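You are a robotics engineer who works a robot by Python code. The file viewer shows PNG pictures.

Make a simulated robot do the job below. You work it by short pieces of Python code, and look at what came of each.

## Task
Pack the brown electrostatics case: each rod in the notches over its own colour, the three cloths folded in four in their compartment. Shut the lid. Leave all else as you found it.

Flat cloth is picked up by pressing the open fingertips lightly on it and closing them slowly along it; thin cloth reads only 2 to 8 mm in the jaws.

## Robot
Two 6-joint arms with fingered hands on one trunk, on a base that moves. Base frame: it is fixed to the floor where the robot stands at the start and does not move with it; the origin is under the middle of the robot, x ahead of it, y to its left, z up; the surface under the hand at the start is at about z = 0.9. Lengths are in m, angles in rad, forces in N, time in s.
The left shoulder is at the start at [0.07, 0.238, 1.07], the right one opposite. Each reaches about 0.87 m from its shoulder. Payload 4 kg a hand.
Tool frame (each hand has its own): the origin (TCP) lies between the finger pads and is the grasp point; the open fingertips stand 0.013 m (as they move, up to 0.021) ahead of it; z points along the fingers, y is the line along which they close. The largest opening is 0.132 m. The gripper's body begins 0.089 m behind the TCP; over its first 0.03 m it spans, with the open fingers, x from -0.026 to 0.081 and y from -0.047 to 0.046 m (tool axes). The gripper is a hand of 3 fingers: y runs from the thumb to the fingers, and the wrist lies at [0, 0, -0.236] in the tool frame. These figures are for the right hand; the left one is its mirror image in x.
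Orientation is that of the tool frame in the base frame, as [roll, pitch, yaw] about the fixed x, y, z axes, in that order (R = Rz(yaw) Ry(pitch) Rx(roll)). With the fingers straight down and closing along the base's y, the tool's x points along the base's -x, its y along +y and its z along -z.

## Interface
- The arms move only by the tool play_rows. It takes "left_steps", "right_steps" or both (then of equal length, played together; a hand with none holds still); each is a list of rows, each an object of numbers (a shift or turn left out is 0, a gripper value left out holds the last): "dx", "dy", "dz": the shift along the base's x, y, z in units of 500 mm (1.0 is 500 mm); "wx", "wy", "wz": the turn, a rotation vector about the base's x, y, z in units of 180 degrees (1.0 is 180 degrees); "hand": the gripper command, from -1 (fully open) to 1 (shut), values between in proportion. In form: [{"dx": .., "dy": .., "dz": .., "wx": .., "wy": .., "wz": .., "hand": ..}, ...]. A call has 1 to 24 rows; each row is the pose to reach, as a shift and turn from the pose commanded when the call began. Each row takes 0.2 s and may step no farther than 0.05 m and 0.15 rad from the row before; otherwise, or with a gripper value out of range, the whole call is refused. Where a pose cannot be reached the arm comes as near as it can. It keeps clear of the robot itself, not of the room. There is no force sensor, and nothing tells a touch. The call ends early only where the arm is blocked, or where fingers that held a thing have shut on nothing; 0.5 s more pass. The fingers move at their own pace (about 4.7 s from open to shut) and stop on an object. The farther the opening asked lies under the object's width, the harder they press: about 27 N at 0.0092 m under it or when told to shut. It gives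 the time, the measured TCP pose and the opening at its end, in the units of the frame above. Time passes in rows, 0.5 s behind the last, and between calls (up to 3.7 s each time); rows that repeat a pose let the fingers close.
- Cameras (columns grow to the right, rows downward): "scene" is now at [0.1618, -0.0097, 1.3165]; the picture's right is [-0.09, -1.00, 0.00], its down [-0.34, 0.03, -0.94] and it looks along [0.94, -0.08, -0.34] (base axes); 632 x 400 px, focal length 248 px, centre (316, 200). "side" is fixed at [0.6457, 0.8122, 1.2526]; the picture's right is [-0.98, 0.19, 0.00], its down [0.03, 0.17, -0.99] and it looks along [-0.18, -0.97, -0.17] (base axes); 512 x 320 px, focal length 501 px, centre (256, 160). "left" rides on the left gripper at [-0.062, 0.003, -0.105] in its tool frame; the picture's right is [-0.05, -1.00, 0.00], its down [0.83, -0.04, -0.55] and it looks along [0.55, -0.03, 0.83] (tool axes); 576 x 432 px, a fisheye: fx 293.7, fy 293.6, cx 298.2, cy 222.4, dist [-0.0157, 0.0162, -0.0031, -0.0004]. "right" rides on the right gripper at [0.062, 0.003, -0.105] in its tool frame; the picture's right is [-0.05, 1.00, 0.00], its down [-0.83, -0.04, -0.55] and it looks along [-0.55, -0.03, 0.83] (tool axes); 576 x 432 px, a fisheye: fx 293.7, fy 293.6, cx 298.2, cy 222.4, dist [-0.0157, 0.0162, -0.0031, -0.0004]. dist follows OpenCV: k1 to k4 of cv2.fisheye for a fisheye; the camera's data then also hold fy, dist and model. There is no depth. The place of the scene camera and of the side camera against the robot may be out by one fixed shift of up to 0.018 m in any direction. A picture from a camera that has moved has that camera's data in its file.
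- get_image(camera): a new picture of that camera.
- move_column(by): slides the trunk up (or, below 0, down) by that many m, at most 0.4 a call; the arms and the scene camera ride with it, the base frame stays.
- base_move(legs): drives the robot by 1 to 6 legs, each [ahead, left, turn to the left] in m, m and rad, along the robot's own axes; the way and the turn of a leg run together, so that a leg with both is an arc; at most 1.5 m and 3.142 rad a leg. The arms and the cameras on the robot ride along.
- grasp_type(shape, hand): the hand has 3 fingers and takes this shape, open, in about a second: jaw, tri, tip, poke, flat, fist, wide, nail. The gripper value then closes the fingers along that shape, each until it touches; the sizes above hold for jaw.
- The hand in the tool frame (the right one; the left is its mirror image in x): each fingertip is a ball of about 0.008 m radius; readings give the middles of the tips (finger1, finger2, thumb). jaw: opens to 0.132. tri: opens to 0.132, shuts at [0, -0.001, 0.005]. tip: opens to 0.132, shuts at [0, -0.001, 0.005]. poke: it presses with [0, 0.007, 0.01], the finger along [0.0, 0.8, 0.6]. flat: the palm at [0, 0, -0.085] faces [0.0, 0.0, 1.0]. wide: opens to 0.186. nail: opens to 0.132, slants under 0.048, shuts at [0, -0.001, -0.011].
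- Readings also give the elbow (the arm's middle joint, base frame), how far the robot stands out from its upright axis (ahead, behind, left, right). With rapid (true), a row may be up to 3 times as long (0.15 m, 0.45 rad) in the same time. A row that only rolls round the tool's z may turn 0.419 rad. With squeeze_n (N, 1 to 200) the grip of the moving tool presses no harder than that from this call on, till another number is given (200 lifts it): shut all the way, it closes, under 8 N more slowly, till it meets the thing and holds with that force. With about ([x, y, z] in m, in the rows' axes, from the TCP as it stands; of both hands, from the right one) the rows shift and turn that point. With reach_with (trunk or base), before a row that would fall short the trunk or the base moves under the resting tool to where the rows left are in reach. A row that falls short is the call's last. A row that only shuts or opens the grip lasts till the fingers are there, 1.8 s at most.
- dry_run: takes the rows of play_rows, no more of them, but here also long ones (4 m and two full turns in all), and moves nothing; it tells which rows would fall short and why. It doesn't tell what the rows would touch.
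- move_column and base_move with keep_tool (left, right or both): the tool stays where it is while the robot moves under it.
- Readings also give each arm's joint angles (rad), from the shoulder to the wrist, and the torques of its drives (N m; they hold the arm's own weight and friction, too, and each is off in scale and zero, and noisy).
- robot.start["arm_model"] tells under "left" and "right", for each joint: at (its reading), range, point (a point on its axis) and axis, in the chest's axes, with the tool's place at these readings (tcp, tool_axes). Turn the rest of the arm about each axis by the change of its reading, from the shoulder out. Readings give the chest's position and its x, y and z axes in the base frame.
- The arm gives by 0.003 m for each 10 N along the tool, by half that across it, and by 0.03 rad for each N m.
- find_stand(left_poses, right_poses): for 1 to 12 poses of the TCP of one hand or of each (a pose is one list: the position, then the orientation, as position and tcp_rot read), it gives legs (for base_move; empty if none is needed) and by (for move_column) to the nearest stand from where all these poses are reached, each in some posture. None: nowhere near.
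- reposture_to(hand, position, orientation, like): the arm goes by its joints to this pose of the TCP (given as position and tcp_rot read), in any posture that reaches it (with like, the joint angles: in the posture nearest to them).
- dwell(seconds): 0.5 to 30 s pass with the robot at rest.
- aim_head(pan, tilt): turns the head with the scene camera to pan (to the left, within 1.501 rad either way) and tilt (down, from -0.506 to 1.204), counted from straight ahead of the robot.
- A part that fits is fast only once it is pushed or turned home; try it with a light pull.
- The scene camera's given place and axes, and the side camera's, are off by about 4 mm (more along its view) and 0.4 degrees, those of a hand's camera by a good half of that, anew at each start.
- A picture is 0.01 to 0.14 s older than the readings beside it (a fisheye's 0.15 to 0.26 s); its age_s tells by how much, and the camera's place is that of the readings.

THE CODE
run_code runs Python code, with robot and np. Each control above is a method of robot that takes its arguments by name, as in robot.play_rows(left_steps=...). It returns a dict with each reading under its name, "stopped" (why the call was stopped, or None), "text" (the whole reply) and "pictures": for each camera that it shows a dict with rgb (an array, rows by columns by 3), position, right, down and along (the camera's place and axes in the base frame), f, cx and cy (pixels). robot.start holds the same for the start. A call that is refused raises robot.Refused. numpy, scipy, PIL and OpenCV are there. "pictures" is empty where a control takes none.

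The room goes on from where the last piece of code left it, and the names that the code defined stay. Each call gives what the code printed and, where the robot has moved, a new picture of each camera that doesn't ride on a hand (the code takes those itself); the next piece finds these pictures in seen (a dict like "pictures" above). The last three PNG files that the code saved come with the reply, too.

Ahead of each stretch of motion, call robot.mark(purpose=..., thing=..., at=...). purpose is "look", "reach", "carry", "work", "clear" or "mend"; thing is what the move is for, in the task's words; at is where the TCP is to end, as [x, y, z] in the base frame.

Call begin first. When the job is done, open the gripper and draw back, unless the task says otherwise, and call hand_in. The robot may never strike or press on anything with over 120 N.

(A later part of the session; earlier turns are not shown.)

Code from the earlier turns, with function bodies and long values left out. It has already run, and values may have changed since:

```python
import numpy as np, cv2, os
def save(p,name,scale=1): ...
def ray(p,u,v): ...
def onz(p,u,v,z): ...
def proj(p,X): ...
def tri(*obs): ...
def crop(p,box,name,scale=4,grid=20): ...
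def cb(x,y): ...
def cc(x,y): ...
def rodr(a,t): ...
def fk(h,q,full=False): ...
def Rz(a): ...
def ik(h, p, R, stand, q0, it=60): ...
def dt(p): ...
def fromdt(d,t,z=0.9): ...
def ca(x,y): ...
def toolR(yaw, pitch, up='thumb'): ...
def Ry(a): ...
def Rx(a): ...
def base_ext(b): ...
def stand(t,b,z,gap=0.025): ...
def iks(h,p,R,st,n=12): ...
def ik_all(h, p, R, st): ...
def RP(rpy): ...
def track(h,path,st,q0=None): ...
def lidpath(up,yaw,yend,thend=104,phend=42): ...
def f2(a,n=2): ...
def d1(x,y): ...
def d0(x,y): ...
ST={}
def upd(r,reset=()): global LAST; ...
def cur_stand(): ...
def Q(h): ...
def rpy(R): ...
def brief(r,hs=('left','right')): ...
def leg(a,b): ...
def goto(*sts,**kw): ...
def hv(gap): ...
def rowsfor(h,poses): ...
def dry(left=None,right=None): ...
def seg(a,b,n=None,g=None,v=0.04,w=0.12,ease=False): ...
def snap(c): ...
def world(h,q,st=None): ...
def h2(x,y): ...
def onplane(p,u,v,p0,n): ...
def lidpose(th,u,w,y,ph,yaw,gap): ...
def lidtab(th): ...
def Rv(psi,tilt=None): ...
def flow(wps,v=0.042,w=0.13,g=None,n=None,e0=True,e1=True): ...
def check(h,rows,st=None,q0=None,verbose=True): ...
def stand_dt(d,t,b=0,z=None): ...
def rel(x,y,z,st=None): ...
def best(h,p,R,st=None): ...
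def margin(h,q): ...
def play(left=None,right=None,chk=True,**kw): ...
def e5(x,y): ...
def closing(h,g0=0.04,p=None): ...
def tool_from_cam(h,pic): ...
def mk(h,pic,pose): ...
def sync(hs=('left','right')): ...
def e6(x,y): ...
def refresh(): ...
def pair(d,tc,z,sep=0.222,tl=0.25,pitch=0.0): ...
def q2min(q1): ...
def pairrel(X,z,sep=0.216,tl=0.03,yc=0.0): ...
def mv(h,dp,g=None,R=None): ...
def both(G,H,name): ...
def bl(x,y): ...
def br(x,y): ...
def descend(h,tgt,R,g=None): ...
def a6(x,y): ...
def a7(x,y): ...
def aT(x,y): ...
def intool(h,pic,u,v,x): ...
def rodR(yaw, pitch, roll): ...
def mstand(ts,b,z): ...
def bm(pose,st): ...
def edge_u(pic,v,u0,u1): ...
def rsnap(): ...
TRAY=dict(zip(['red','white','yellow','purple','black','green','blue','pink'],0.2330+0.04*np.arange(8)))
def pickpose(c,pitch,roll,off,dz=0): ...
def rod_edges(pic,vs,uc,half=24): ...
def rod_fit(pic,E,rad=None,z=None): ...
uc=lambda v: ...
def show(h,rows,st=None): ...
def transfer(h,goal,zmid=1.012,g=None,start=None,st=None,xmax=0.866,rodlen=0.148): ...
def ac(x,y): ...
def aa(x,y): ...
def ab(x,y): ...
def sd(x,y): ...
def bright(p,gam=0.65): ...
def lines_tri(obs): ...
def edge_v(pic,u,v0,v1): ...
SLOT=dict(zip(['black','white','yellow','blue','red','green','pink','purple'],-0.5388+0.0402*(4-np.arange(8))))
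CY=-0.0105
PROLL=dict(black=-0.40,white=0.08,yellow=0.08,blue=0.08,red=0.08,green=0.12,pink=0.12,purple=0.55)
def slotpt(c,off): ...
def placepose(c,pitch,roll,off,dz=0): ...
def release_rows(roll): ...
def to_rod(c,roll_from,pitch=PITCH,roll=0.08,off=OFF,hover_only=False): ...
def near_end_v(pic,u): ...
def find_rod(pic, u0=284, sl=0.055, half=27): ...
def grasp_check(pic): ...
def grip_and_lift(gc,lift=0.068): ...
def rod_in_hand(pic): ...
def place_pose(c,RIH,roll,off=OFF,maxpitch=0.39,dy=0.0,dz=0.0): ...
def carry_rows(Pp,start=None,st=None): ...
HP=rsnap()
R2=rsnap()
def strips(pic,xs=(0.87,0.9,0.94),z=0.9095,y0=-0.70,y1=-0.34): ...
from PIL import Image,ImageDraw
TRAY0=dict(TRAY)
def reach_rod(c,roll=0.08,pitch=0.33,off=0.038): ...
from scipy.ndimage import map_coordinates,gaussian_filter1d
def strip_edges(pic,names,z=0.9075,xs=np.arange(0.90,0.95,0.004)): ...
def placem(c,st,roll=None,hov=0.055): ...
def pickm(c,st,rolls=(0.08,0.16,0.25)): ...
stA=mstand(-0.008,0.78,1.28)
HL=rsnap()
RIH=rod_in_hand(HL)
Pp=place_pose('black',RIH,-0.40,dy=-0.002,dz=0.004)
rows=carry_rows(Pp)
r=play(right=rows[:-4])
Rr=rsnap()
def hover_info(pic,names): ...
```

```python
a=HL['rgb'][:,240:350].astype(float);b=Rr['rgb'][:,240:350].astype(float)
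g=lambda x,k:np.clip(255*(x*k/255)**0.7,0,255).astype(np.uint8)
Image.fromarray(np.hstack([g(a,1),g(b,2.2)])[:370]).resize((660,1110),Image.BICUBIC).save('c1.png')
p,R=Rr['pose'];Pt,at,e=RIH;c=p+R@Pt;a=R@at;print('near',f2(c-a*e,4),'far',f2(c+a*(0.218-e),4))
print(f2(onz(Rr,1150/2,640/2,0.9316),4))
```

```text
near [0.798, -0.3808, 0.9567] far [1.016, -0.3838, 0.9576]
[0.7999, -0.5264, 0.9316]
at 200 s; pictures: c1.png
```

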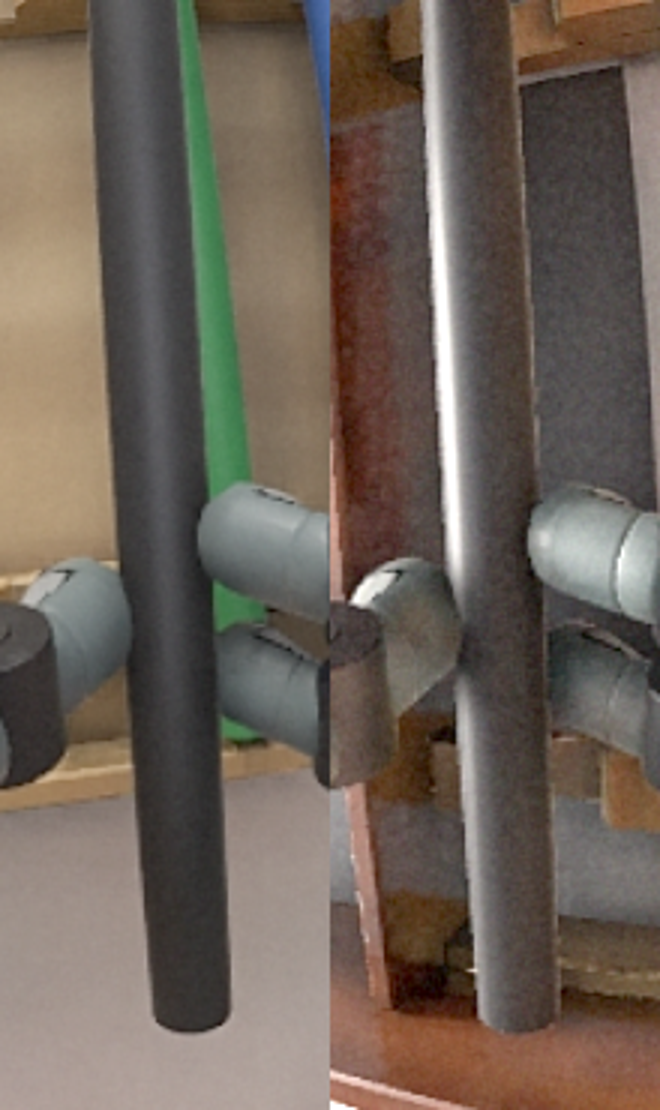

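```python
def rect(pic,x0,x1,y0,y1,z,res=0.0002,gain=1.0):
    xs=np.arange(x1,x0,-res);ys=np.arange(y1,y0,-res)
    P3=np.stack([np.repeat(xs,len(ys)),np.tile(ys,len(xs)),np.full(len(xs)*len(ys),z)],1)
    d=P3-np.array(pic['position']);X=d@np.array(pic['right']);Y=d@np.array(pic['down']);Z=d@np.array(pic['along'])
    if 'dist' in pic and pic.get('dist') is not None and len(pic['dist'])==4:
        r_=np.hypot(X,Y);th=np.arctan2(r_,Z);k=pic['dist'];td=th*(1+k[0]*th**2+k[1]*th**4+k[2]*th**6+k[3]*th**8)
        u=pic['cx']+pic['f']*td*X/r_;v=pic['cy']+pic.get('fy',pic['f'])*td*Y/r_
    else: u=pic['cx']+pic['f']*X/Z;v=pic['cy']+pic['f']*Y/Z
    im=np.stack([map_coordinates(pic['rgb'][:,:,k].astype(float),[v,u],order=1) for k in range(3)],1).reshape(len(xs),len(ys),3)
    return np.clip(255*(im*gain/255)**0.75,0,255).astype(np.uint8)
def stopview(items,name='c1.png',z=0.93):
    ims=[]
    for pic,y,gn in items:
        xo=-CY*(y+0.539)
        I=Image.fromarray(rect(pic,0.775+xo,0.845+xo,y-0.04,y+0.04,z,0.0002,gn));D=ImageDraw.Draw(I)
        for x in(0.785,0.79,0.795,0.82,0.83):
            v=(0.845-x)/0.0002;D.line([(0,v),(25,v)],fill=(0,255,255));D.line([(375,v),(400,v)],fill=(0,255,255));D.text((28,v-5),'%.3f'%x,fill=(255,255,0))
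        ims.append(np.array(I)[:350,:400])
    Image.fromarray(np.hstack(ims)).save(name)
print(R2.keys())
stopview([(R2,-0.65,2),(HP,-0.46,1.5),(Rr,-0.40,2.2)])
```

```text
dict_keys(['position', 'right', 'down', 'along', 'f', 'cx', 'cy', 'fy', 'dist', 'model', 'age_s', 'rgb', 'pose'])
at 200 s; pictures: c1.png
```

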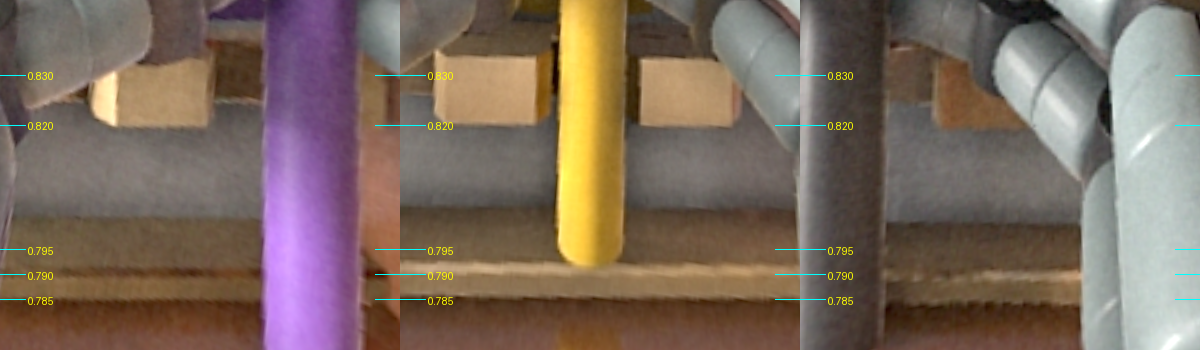

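```python
Pp=(Pp[0]+[-0.0026,0.0018,0],Pp[1])
r=play(right=[(Pp[0]+[0,0,dz],Pp[1],None) for dz in(0.014,0.006,0.001,0)]);brief(r,['right'])
Rr=rsnap();save(bright(Rr) if False else Rr,'r.png',2)
Image.fromarray(g(Rr['rgb'].astype(float),1.8)).resize((1152,864),Image.BICUBIC).save('r.png')
```

```text
right 4 rows, margin 0.35 (0, [0.15, 1.22, 1.02, 1.64, -1.19, 1.45]) max step 0.02 end [0.17, 1.19, 0.99, 1.61, -1.19, 1.43]
t 201.6 stopped: None stand [0.149, 0.058, 0.392, 1.28]
  right [0.8593, -0.3787, 0.9336] dt [0.5137, -0.0267] err [-0.0005, -0.0002, -0.0001] rot 0.005 gap 0.0095 q [0.15, 1.2, 1.01, 1.62, -1.17, 1.43] tq [5.5, 13.6, 2.5, 0.5, 0.2, 0.0]
at 202 s; pictures: scene, side, r.png
```

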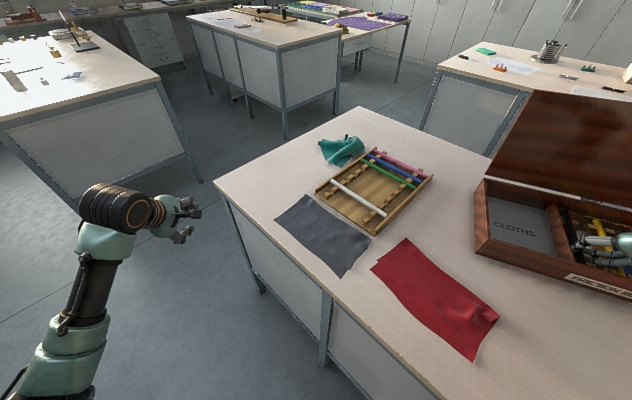

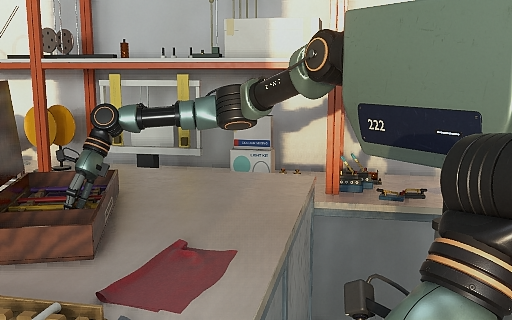

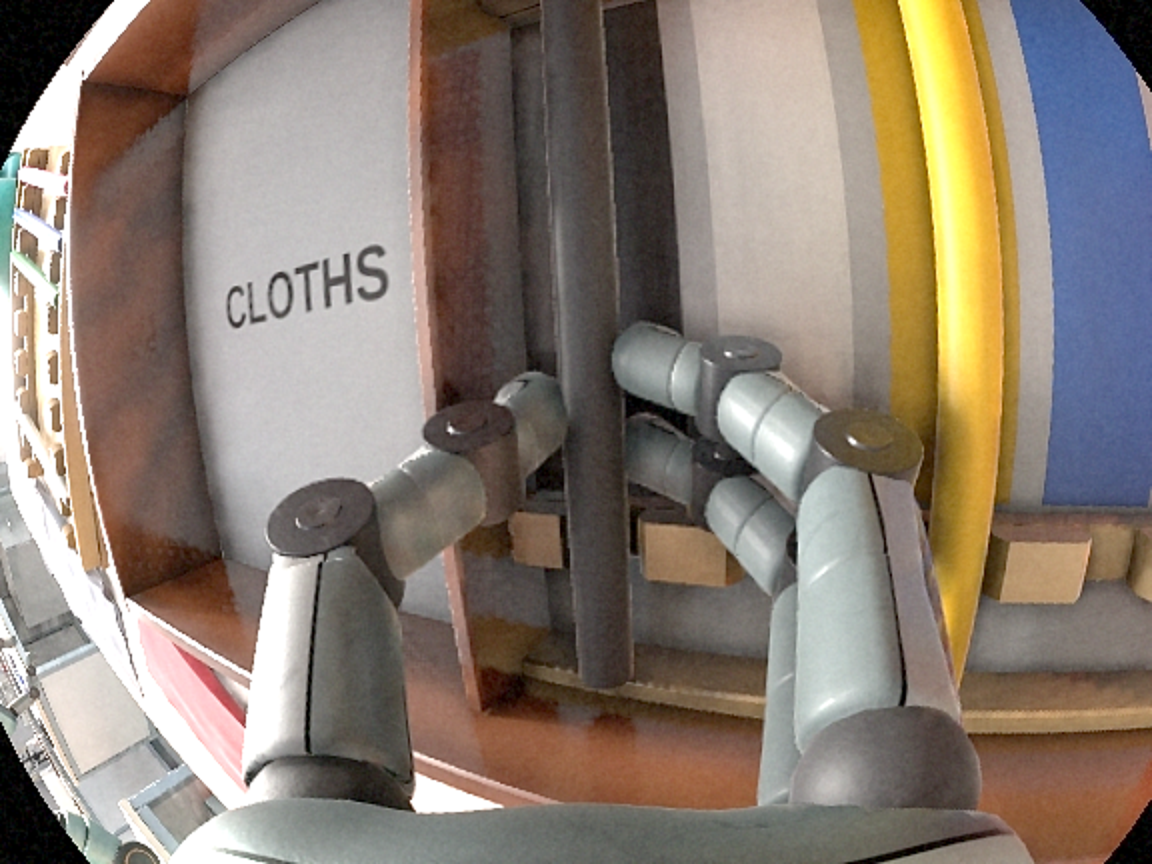

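```python
for c in TRAY: TRAY[c]=TRAY0[c]+0.003
rows,G=to_rod('white',-0.40)
check('right',rows)
robot.mark(purpose='clear',thing='black rod',at=[float(x) for x in rows[5][0]])
r=play(right=rows[:6]);BLK=rsnap()
Image.fromarray(g(BLK['rgb'].astype(float),1.6)).resize((1152,864),Image.BICUBIC).save('c1.png')
robot.mark(purpose='reach',thing='white rod',at=[float(x) for x in G[0]])
r=play(right=rows[6:]);brief(r,['right'])
Rr=rsnap();gc=grasp_check(Rr);print(gc);save(Rr,'r.png',2)
```

```text
right 24 rows, margin 0.15 (16, [0.76, 0.17, 1.4, 0.36, -1.86, 0.91]) max step 0.15 end [0.69, -0.08, 1.29, 0.1, -1.69, 0.84]
right 6 rows, margin 0.24 (5, [0.14, 1.33, 1.05, 1.73, -1.23, 1.48]) max step 0.06 end [0.14, 1.33, 1.05, 1.73, -1.23, 1.48]
right 18 rows, margin 0.15 (10, [0.76, 0.17, 1.4, 0.36, -1.86, 0.91]) max step 0.15 end [0.69, -0.08, 1.3, 0.1, -1.69, 0.84]
t 208.8 stopped: None stand [0.15, 0.06, 0.392, 1.28]
  right [0.8223, 0.1632, 0.9287] dt [0.2751, 0.4612] err [-0.0004, -0.0001, 0.0002] rot 0.006 gap 0.019 q [0.68, -0.08, 1.32, 0.11, -1.69, 0.83] tq [11.5, -0.8, 6.9, 0.3, 0.3, -0.0]
{'dd': -0.001129880907866039, 'e': 0.06685951768892587, 'v': 342.85369873046875, 'n': 49, 'line': [0.041, 282.631]}
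at 209 s; pictures: scene, side, c1.png, r.png
```

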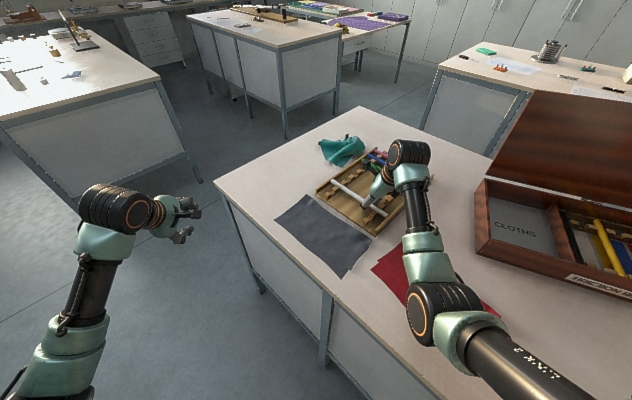

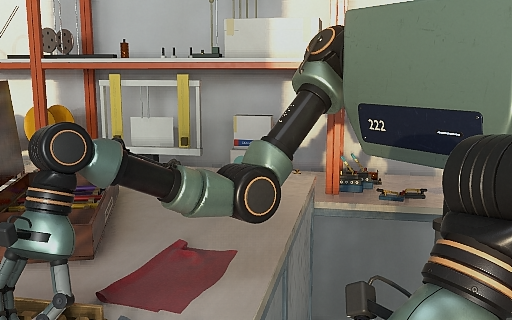

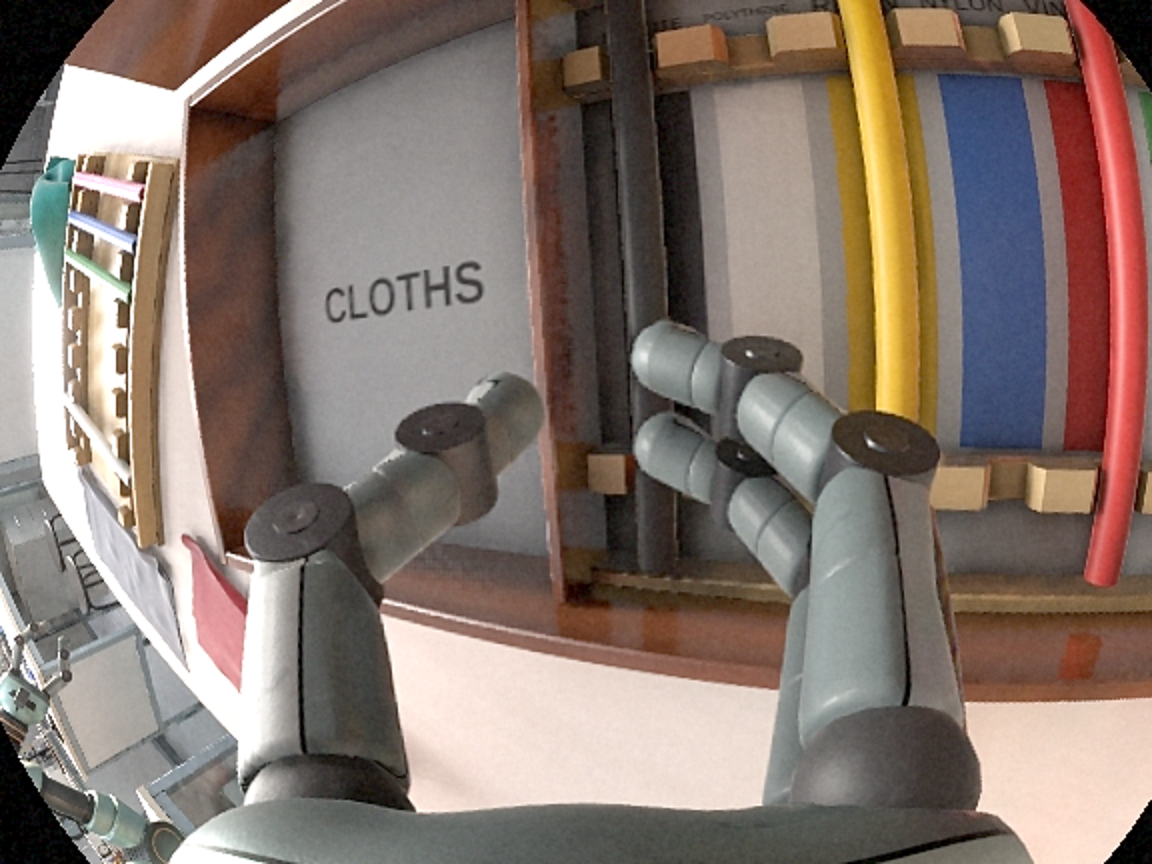

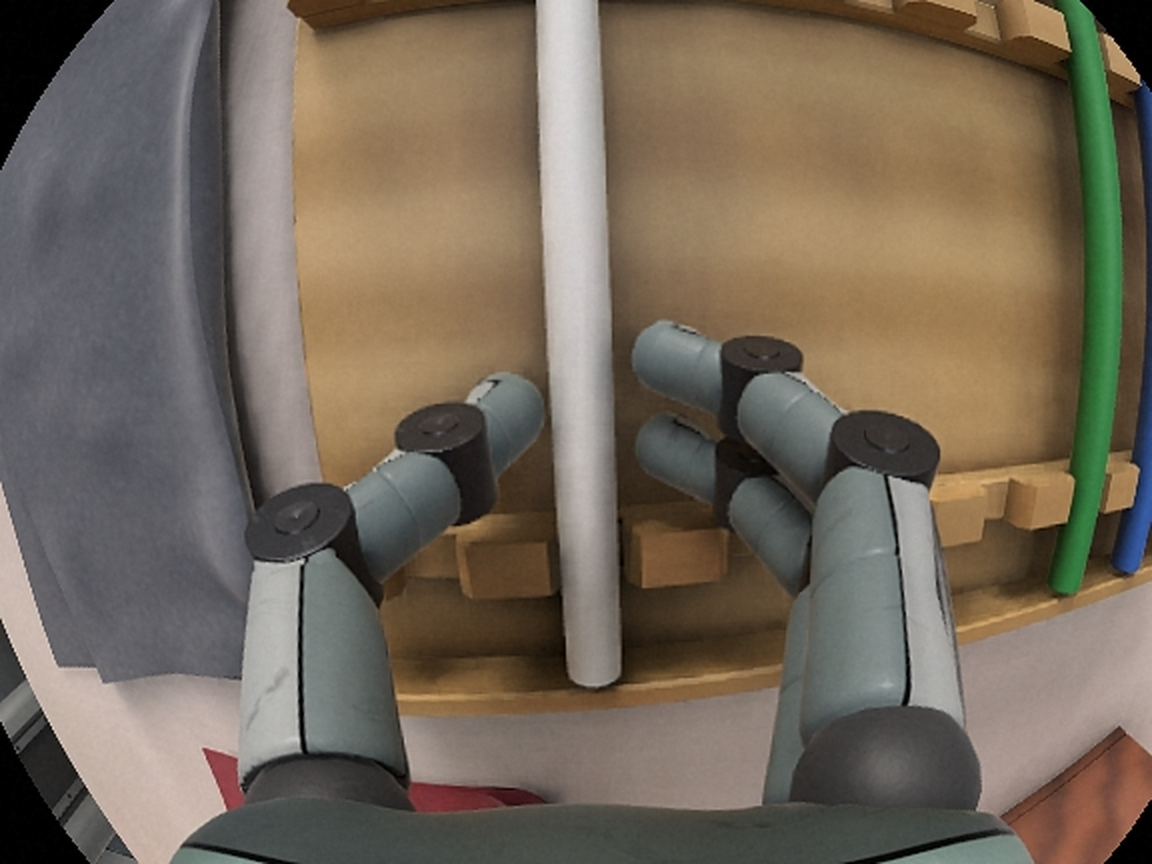

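```python
robot.mark(purpose='carry',thing='white rod',at=[float(x) for x in slotpt('white',0.038)])
HL=grip_and_lift(gc);RIH=rod_in_hand(HL)
def place2(c,RIH,roll,dy=0,dz=0):
    P_=place_pose(c,RIH,roll,dy=dy,dz=dz);Pt,at,e=RIH;cc=P_[0]+P_[1]@Pt
    near=cc[0]-e+CY*(SLOT[c]+0.539);fix=0.7940-near;print('x fix %.4f'%fix)
    return (P_[0]+[np.clip(fix,-0.004,0.004),0,0],P_[1])
Pp=place2('white',RIH,0.08);print(Pp[0])
rows=carry_rows(Pp);check('right',rows)
r=play(right=rows[:-4]);brief(r,['right'])
Rr=rsnap();save(Rr,'r.png',2)
hover_info(Rr,['blue','green'])
stopview([(R2,-0.65,2),(Rr,-0.42,2.2)])
```

```text
gap 0.0087
right 4 rows, margin 0.16 (3, [0.77, -0.09, 1.38, 0.11, -1.85, 0.86]) max step 0.06 end [0.77, -0.09, 1.38, 0.11, -1.85, 0.86]
t 211.7 stopped: None stand [0.15, 0.06, 0.392, 1.28]
  right [0.8205, 0.1643, 0.9964] dt [0.273, 0.4616] err [-0.0007, 0.0004, -0.0001] rot 0.006 gap 0.0087 q [0.77, -0.09, 1.39, 0.1, -1.85, 0.86] tq [12.6, -0.7, 6.4, 0.4, 0.3, -0.0]
rod in hand y 0.0005 pitch 0.368 yaw -0.010 end v 344.5 e 0.0650 depth -0.0001
x fix -0.0021
[ 0.8599 -0.4171  0.9298]
right 20 rows, margin 0.14 (2, [0.76, 0.16, 1.43, 0.27, -1.86, 1.01]) max step 0.14 end [0.12, 1.19, 1.22, 1.06, -1.2, 1.67]
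right 16 rows, margin 0.14 (2, [0.76, 0.16, 1.43, 0.27, -1.86, 1.01]) max step 0.14 end [0.11, 1.25, 1.25, 1.11, -1.22, 1.69]
t 216.0 stopped: None stand [0.149, 0.058, 0.392, 1.28]
  right [0.8594, -0.4169, 0.9548] dt [0.5282, -0.0621] err [-0.0005, 0.0002, 0.0] rot 0.009 gap 0.0087 q [0.1, 1.26, 1.27, 1.11, -1.22, 1.71] tq [4.9, 13.7, 2.5, -0.2, 0.4, 0.0]
-0.412 {'blue': [0.8, 0.8], 'green': [1.0, 0.4]}
rod in hand y 0.0006 pitch 0.372 yaw -0.010 end v 344.9 e 0.0650 depth 0.0017
near [0.7947, -0.4175, 0.954] far [1.0127, -0.4197, 0.9531]
at 216 s; pictures: scene, side, r.png, c1.png
```

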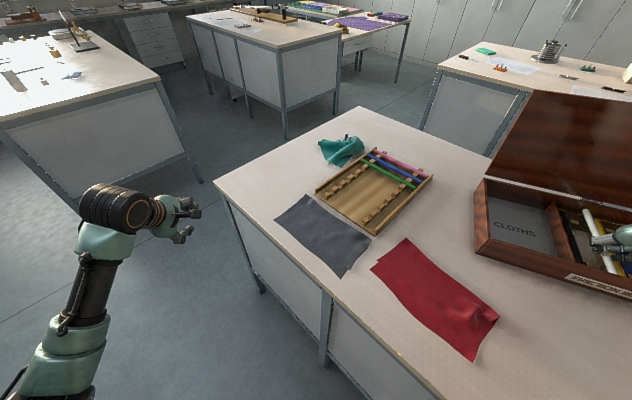

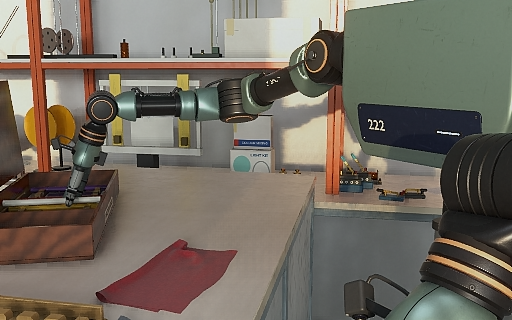

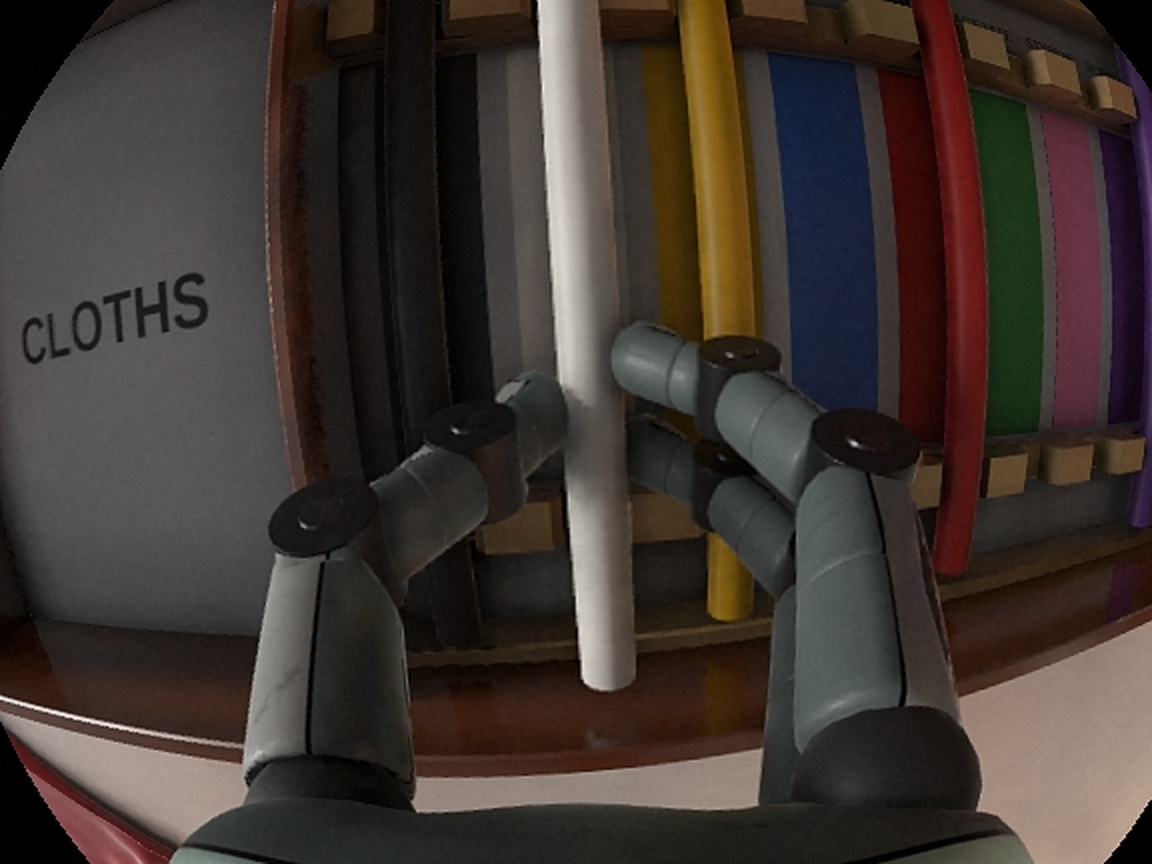

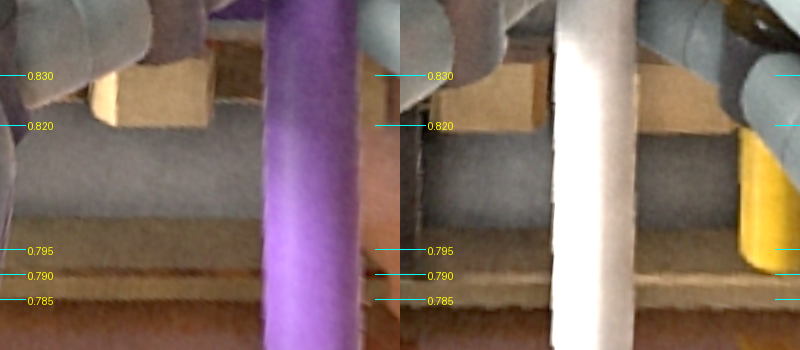

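```python
Pp=(Pp[0]+[-0.0003,0.0008,0],Pp[1])
r=play(right=[(Pp[0]+[0,0,dz],Pp[1],None) for dz in(0.013,0.005,0.001,0)]);brief(r,['right'])
assert ST['right'][0][2]-Pp[0][2]<0.0013
TRAY['green']=TRAY0['green']+0.0045
rows,G=to_rod('green',0.08,roll=0.25)
check('right',rows)
robot.mark(purpose='clear',thing='white rod',at=[float(x) for x in rows[5][0]])
r=play(right=rows[:6]);WHT=rsnap()
Image.fromarray(g(WHT['rgb'].astype(float),1.5)).resize((1152,864),Image.BICUBIC).save('c1.png')
robot.mark(purpose='reach',thing='green rod',at=[float(x) for x in G[0]])
r=play(right=rows[6:]);brief(r,['right'])
Rr=rsnap();gc=grasp_check(Rr);print(gc);save(Rr,'r.png',2)
```

```text
right 4 rows, margin 0.35 (0, [0.11, 1.22, 1.25, 1.08, -1.21, 1.69]) max step 0.04 end [0.12, 1.19, 1.23, 1.05, -1.2, 1.67]
t 217.0 stopped: None stand [0.15, 0.058, 0.392, 1.28]
  right [0.8595, -0.4161, 0.93] dt [0.528, -0.0613] err [-0.0001, 0.0002, 0.0002] rot 0.007 gap 0.0087 q [0.11, 1.2, 1.24, 1.06, -1.19, 1.69] tq [5.0, 13.0, 2.6, -0.2, 0.5, 0.0]
right 25 rows, margin 0.19 (24, [1.11, 0.08, 0.49, 0.14, -1.2, 0.65]) max step 0.16 end [1.11, 0.08, 0.49, 0.14, -1.2, 0.65]
right 6 rows, margin 0.23 (5, [0.11, 1.34, 1.31, 1.18, -1.26, 1.73]) max step 0.06 end [0.11, 1.34, 1.31, 1.18, -1.26, 1.73]
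right 19 rows, margin 0.19 (18, [1.11, 0.08, 0.49, 0.14, -1.2, 0.65]) max step 0.16 end [1.11, 0.08, 0.49, 0.14, -1.2, 0.65]
t 224.4 stopped: None stand [0.15, 0.06, 0.392, 1.28]
  right [0.9709, 0.1016, 0.9283] dt [0.4359, 0.4602] err [-0.0014, -0.0008, -0.0002] rot 0.004 gap 0.0194 q [1.09, 0.09, 0.54, 0.14, -1.23, 0.65] tq [14.5, 0.9, 7.1, 0.2, 0.5, -0.0]
{'dd': 0.0018110768380763082, 'e': 0.06631936789296852, 'v': 341.3773498535156, 'n': 49, 'line': [0.054, 286.088]}
at 224 s; pictures: scene, side, c1.png, r.png
```

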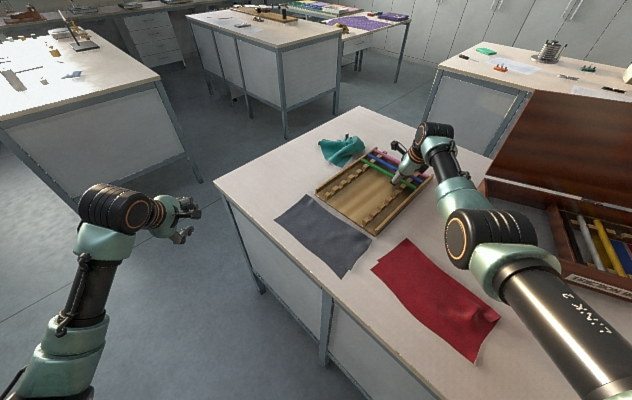

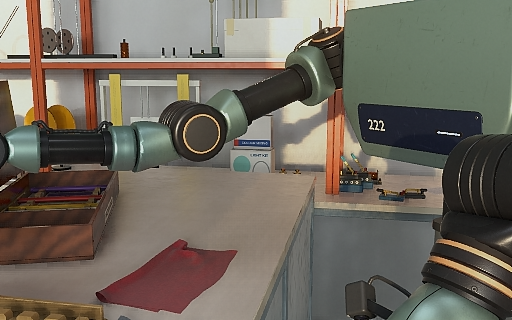

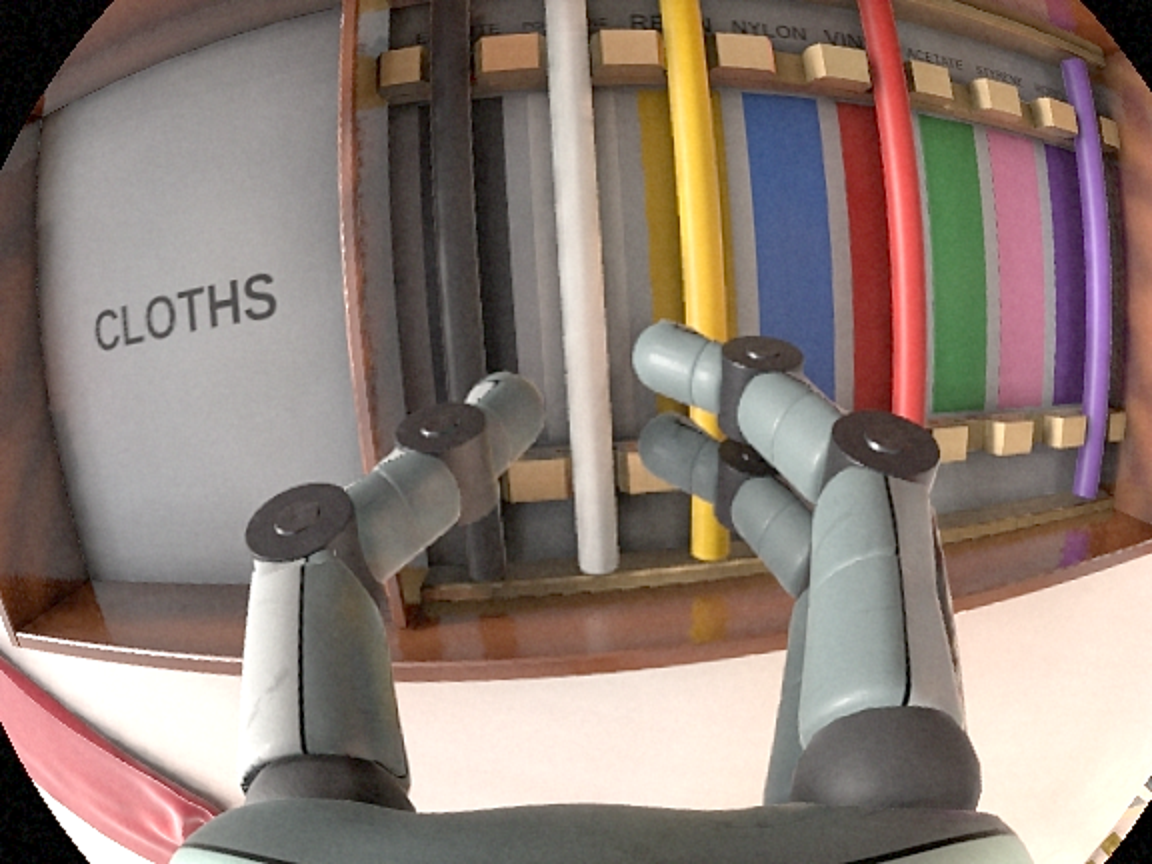

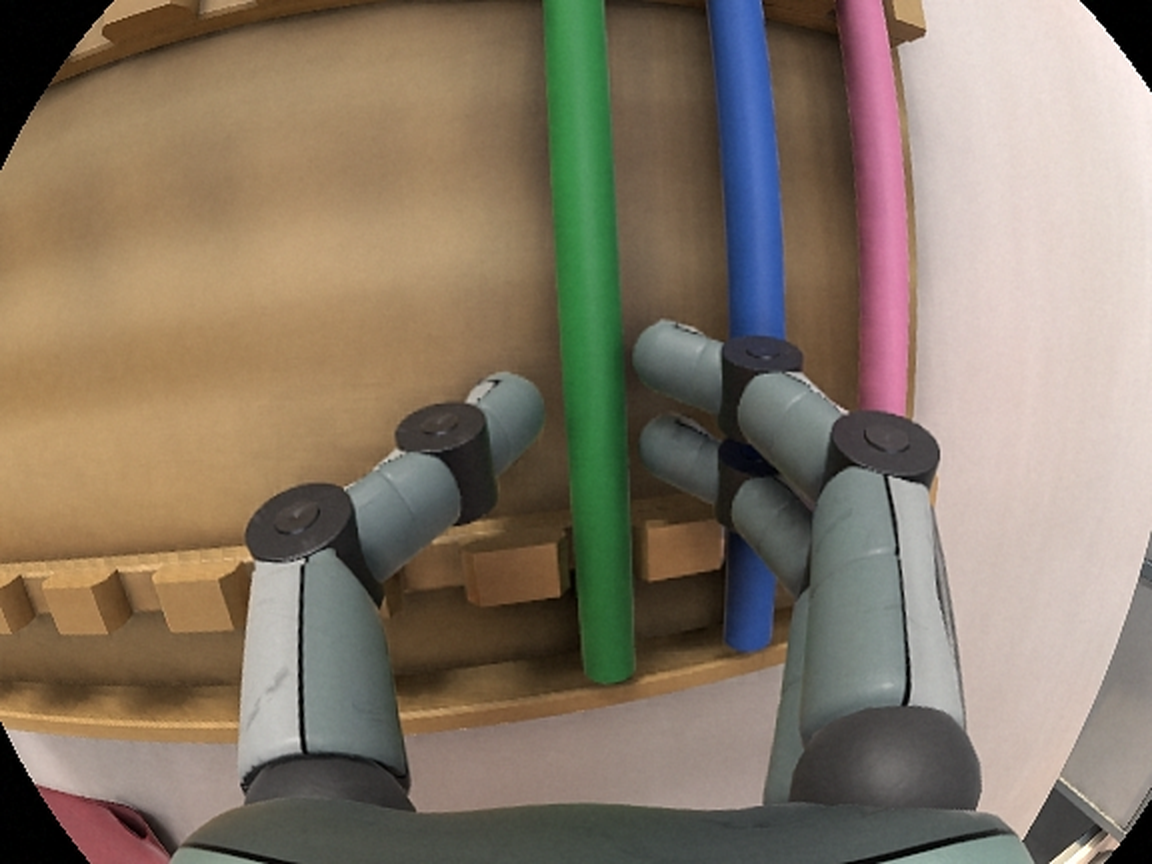

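```python
p,R=Rr['pose']
def tool_pt(pic,u,v,x):
    p,R=pic['pose'];o=R.T@(pic['position']-p);d=R.T@ray(pic,u,v);return o+d*(x-o[0])/d[0]
for nm,u,v,x in[('thumb tip',510,408,0),('thumb j cap',440,428,0.009),('thumb j cap L',397,437,0.009),('thumb j2',298,515,0.009),('f tip',668,358,0.012),('f j cap',762,352,0.021),('f j2',886,438,0.021)]:
    print(nm,f2(tool_pt(Rr,u/2,v/2,x),4))
st=cur_stand()
print([(r_,round(placem('green',st,r_),2)) for r_ in(0.08,0.12,0.16,0.2,0.25)])
robot.mark(purpose='carry',thing='green rod',at=[float(x) for x in slotpt('green',0.038)])
gc['dd']-=0.0003
HL=grip_and_lift(gc);RIH=rod_in_hand(HL)
```

```text
thumb tip [0.0, -0.0172, 0.0041]
thumb j cap [0.009, -0.0262, -0.0176]
thumb j cap L [0.009, -0.0339, -0.0199]
thumb j2 [0.009, -0.0451, -0.0415]
f tip [0.012, 0.0164, 0.0001]
f j cap [0.021, 0.0304, -0.0174]
f j2 [0.021, 0.0414, -0.0447]
[(0.08, -1), (0.12, -1), (0.16, np.float64(-0.09)), (0.2, np.float64(0.14)), (0.25, np.float64(0.17))]
gap 0.0075
right 4 rows, margin 0.21 (0, [1.11, 0.09, 0.51, 0.14, -1.22, 0.64]) max step 0.07 end [1.13, 0.09, 0.67, 0.14, -1.4, 0.67]
t 227.3 stopped: None stand [0.15, 0.06, 0.392, 1.28]
  right [0.9718, 0.101, 0.9968] dt [0.437, 0.46] err [-0.0014, -0.0011, 0.0003] rot 0.004 gap 0.0075 q [1.12, 0.09, 0.7, 0.14, -1.42, 0.67] tq [14.4, 0.8, 7.3, 0.2, 0.6, -0.0]
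rod in hand y 0.0009 pitch 0.370 yaw -0.014 end v 343.0 e 0.0640 depth -0.0036
at 227 s; pictures: scene, side
```

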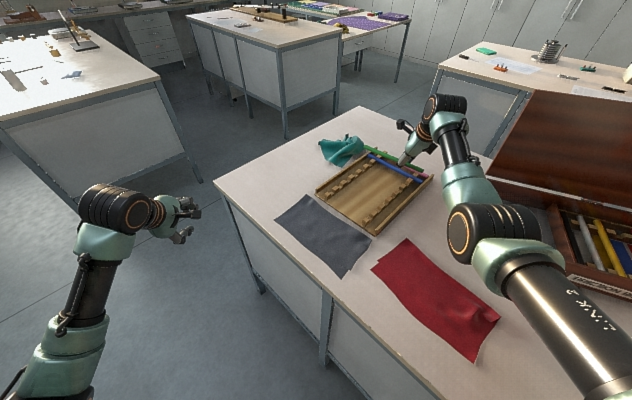

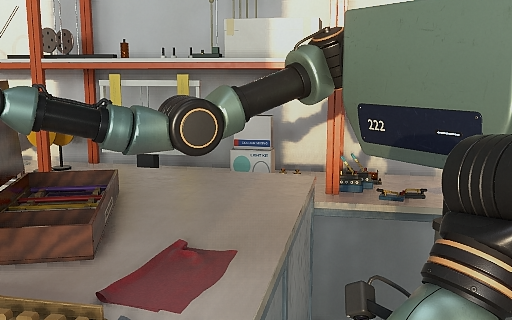

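```python
Pp=place2('green',RIH,0.23,dy=-0.002,dz=0.001);print(Pp[0])
rows=carry_rows(Pp);check('right',rows)
print([f2(x[0],3) for x in rows])
r=play(right=rows[:-4]);brief(r,['right'])
Rr=rsnap();save(Rr,'r.png',2)
hover_info(Rr,['blue','pink'])
stopview([(R2,-0.65,2),(Rr,-0.58,2.2)])
```

```text
x fix -0.0031
[ 0.8572 -0.579   0.9305]
right 23 rows, margin 0.25 (13, [0.2, 1.32, 1.15, 1.09, -1.26, 1.4]) max step 0.23 end [0.51, 1.13, 0.59, 0.87, -1.1, 1.1]
[[0.982, 0.081, 0.999], [0.992, 0.042, 1.004], [0.993, -0.003, 1.008], [0.974, -0.043, 1.01], [0.947, -0.08, 1.011], [0.924, -0.118, 1.012], [0.912, -0.162, 1.012], [0.904, -0.206, 1.012], [0.898, -0.251, 1.012], [0.891, -0.295, 1.012], [0.885, -0.34, 1.012], [0.879, -0.385, 1.012], [0.874, -0.43, 1.012], [0.871, -0.475, 1.011], [0.868, -0.52, 1.008], [0.862, -0.559, 1.0], [0.857, -0.579, 0.991], [0.857, -0.579, 0.973], [0.857, -0.579, 0.956], [0.857, -0.579, 0.944], [0.857, -0.579, 0.936], [0.857, -0.579, 0.932], [0.857, -0.579, 0.931]]
right 19 rows, margin 0.25 (13, [0.2, 1.32, 1.15, 1.09, -1.26, 1.4]) max step 0.23 end [0.48, 1.17, 0.66, 0.9, -1.15, 1.14]
t 232.2 stopped: None stand [0.15, 0.058, 0.392, 1.28]
  right [0.8563, -0.5791, 0.9553] dt [0.5865, -0.2135] err [-0.0009, -0.0001, -0.0002] rot 0.006 gap 0.0075 q [0.44, 1.19, 0.69, 0.92, -1.15, 1.16] tq [5.0, 14.2, 4.4, 0.1, 0.5, 0.0]
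-0.557 {'blue': [-2.4, -2.4], 'pink': [-2.4, 4.0]}
rod in hand y 0.0008 pitch 0.439 yaw -0.018 end v 343.5 e 0.0618 depth -0.0039
near [0.795, -0.5797, 0.959] far [1.0124, -0.584, 0.9433]
at 232 s; pictures: scene, side, r.png, c1.png
```

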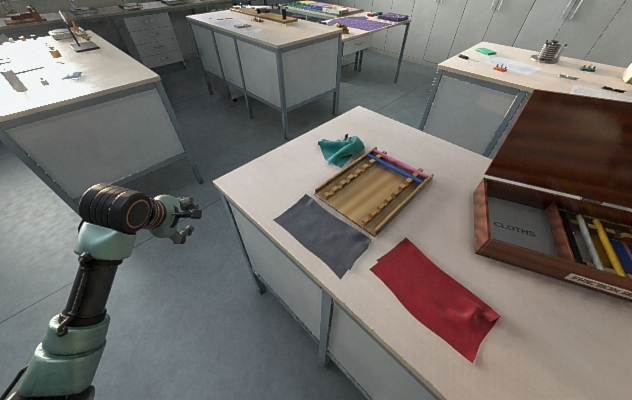

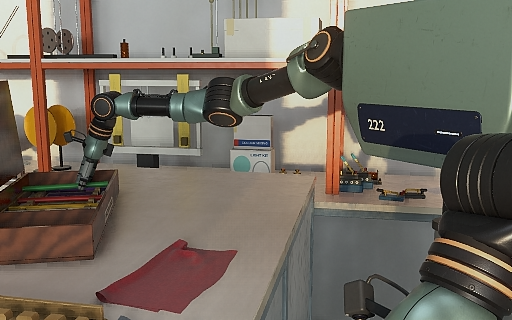

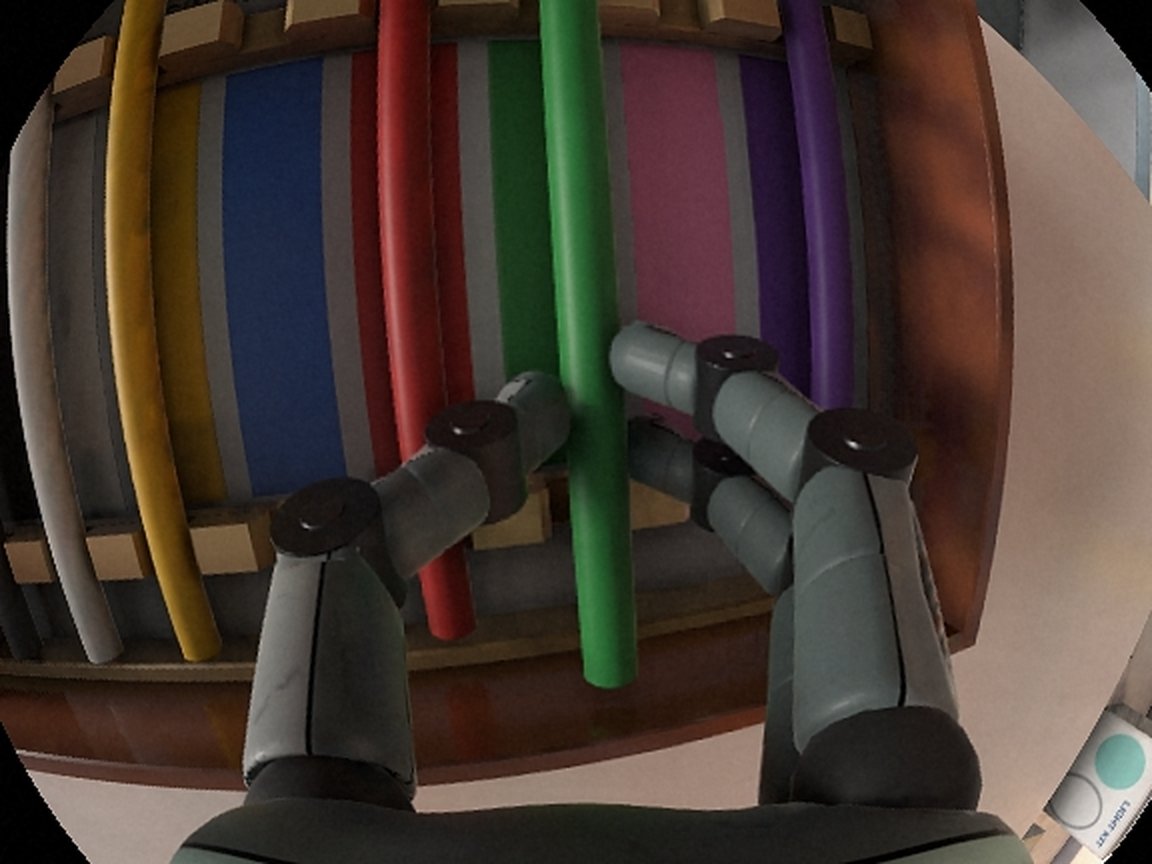

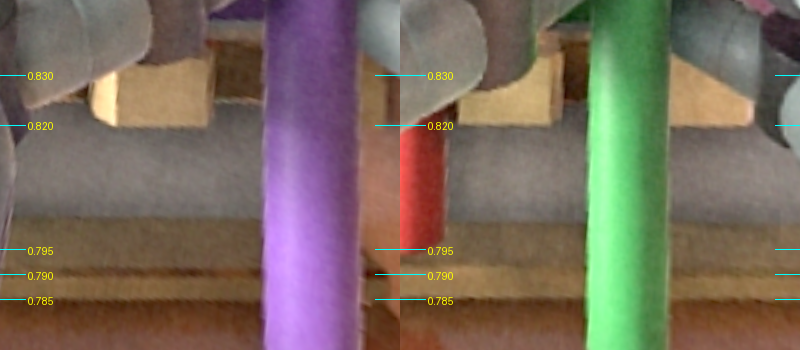

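```python
a=HL['rgb'][:,240:350].astype(float);b=Rr['rgb'][:,240:350].astype(float)
Image.fromarray(np.hstack([g(a,1),g(b,1.6)])[:370]).resize((660,1110),Image.BICUBIC).save('c1.png')
Sd=snap('side');crop(Sd,(0,165,130,225),'c2.png',8,10)
p,R=Rr['pose'];Pt,at,e=RIH;c=p+R@Pt;a=R@at;print('near',f2(c-a*e,4),'far',f2(c+a*(0.218-e),4))
print(proj(Sd,c-a*e),proj(Sd,c+a*(0.218-e)))
```

```text
near [0.7927, -0.5805, 0.9549] far [1.0107, -0.5822, 0.9539]
[109.1635 183.2508] [ 24.4484 186.7771]
at 232 s; pictures: c1.png, c2.png
```

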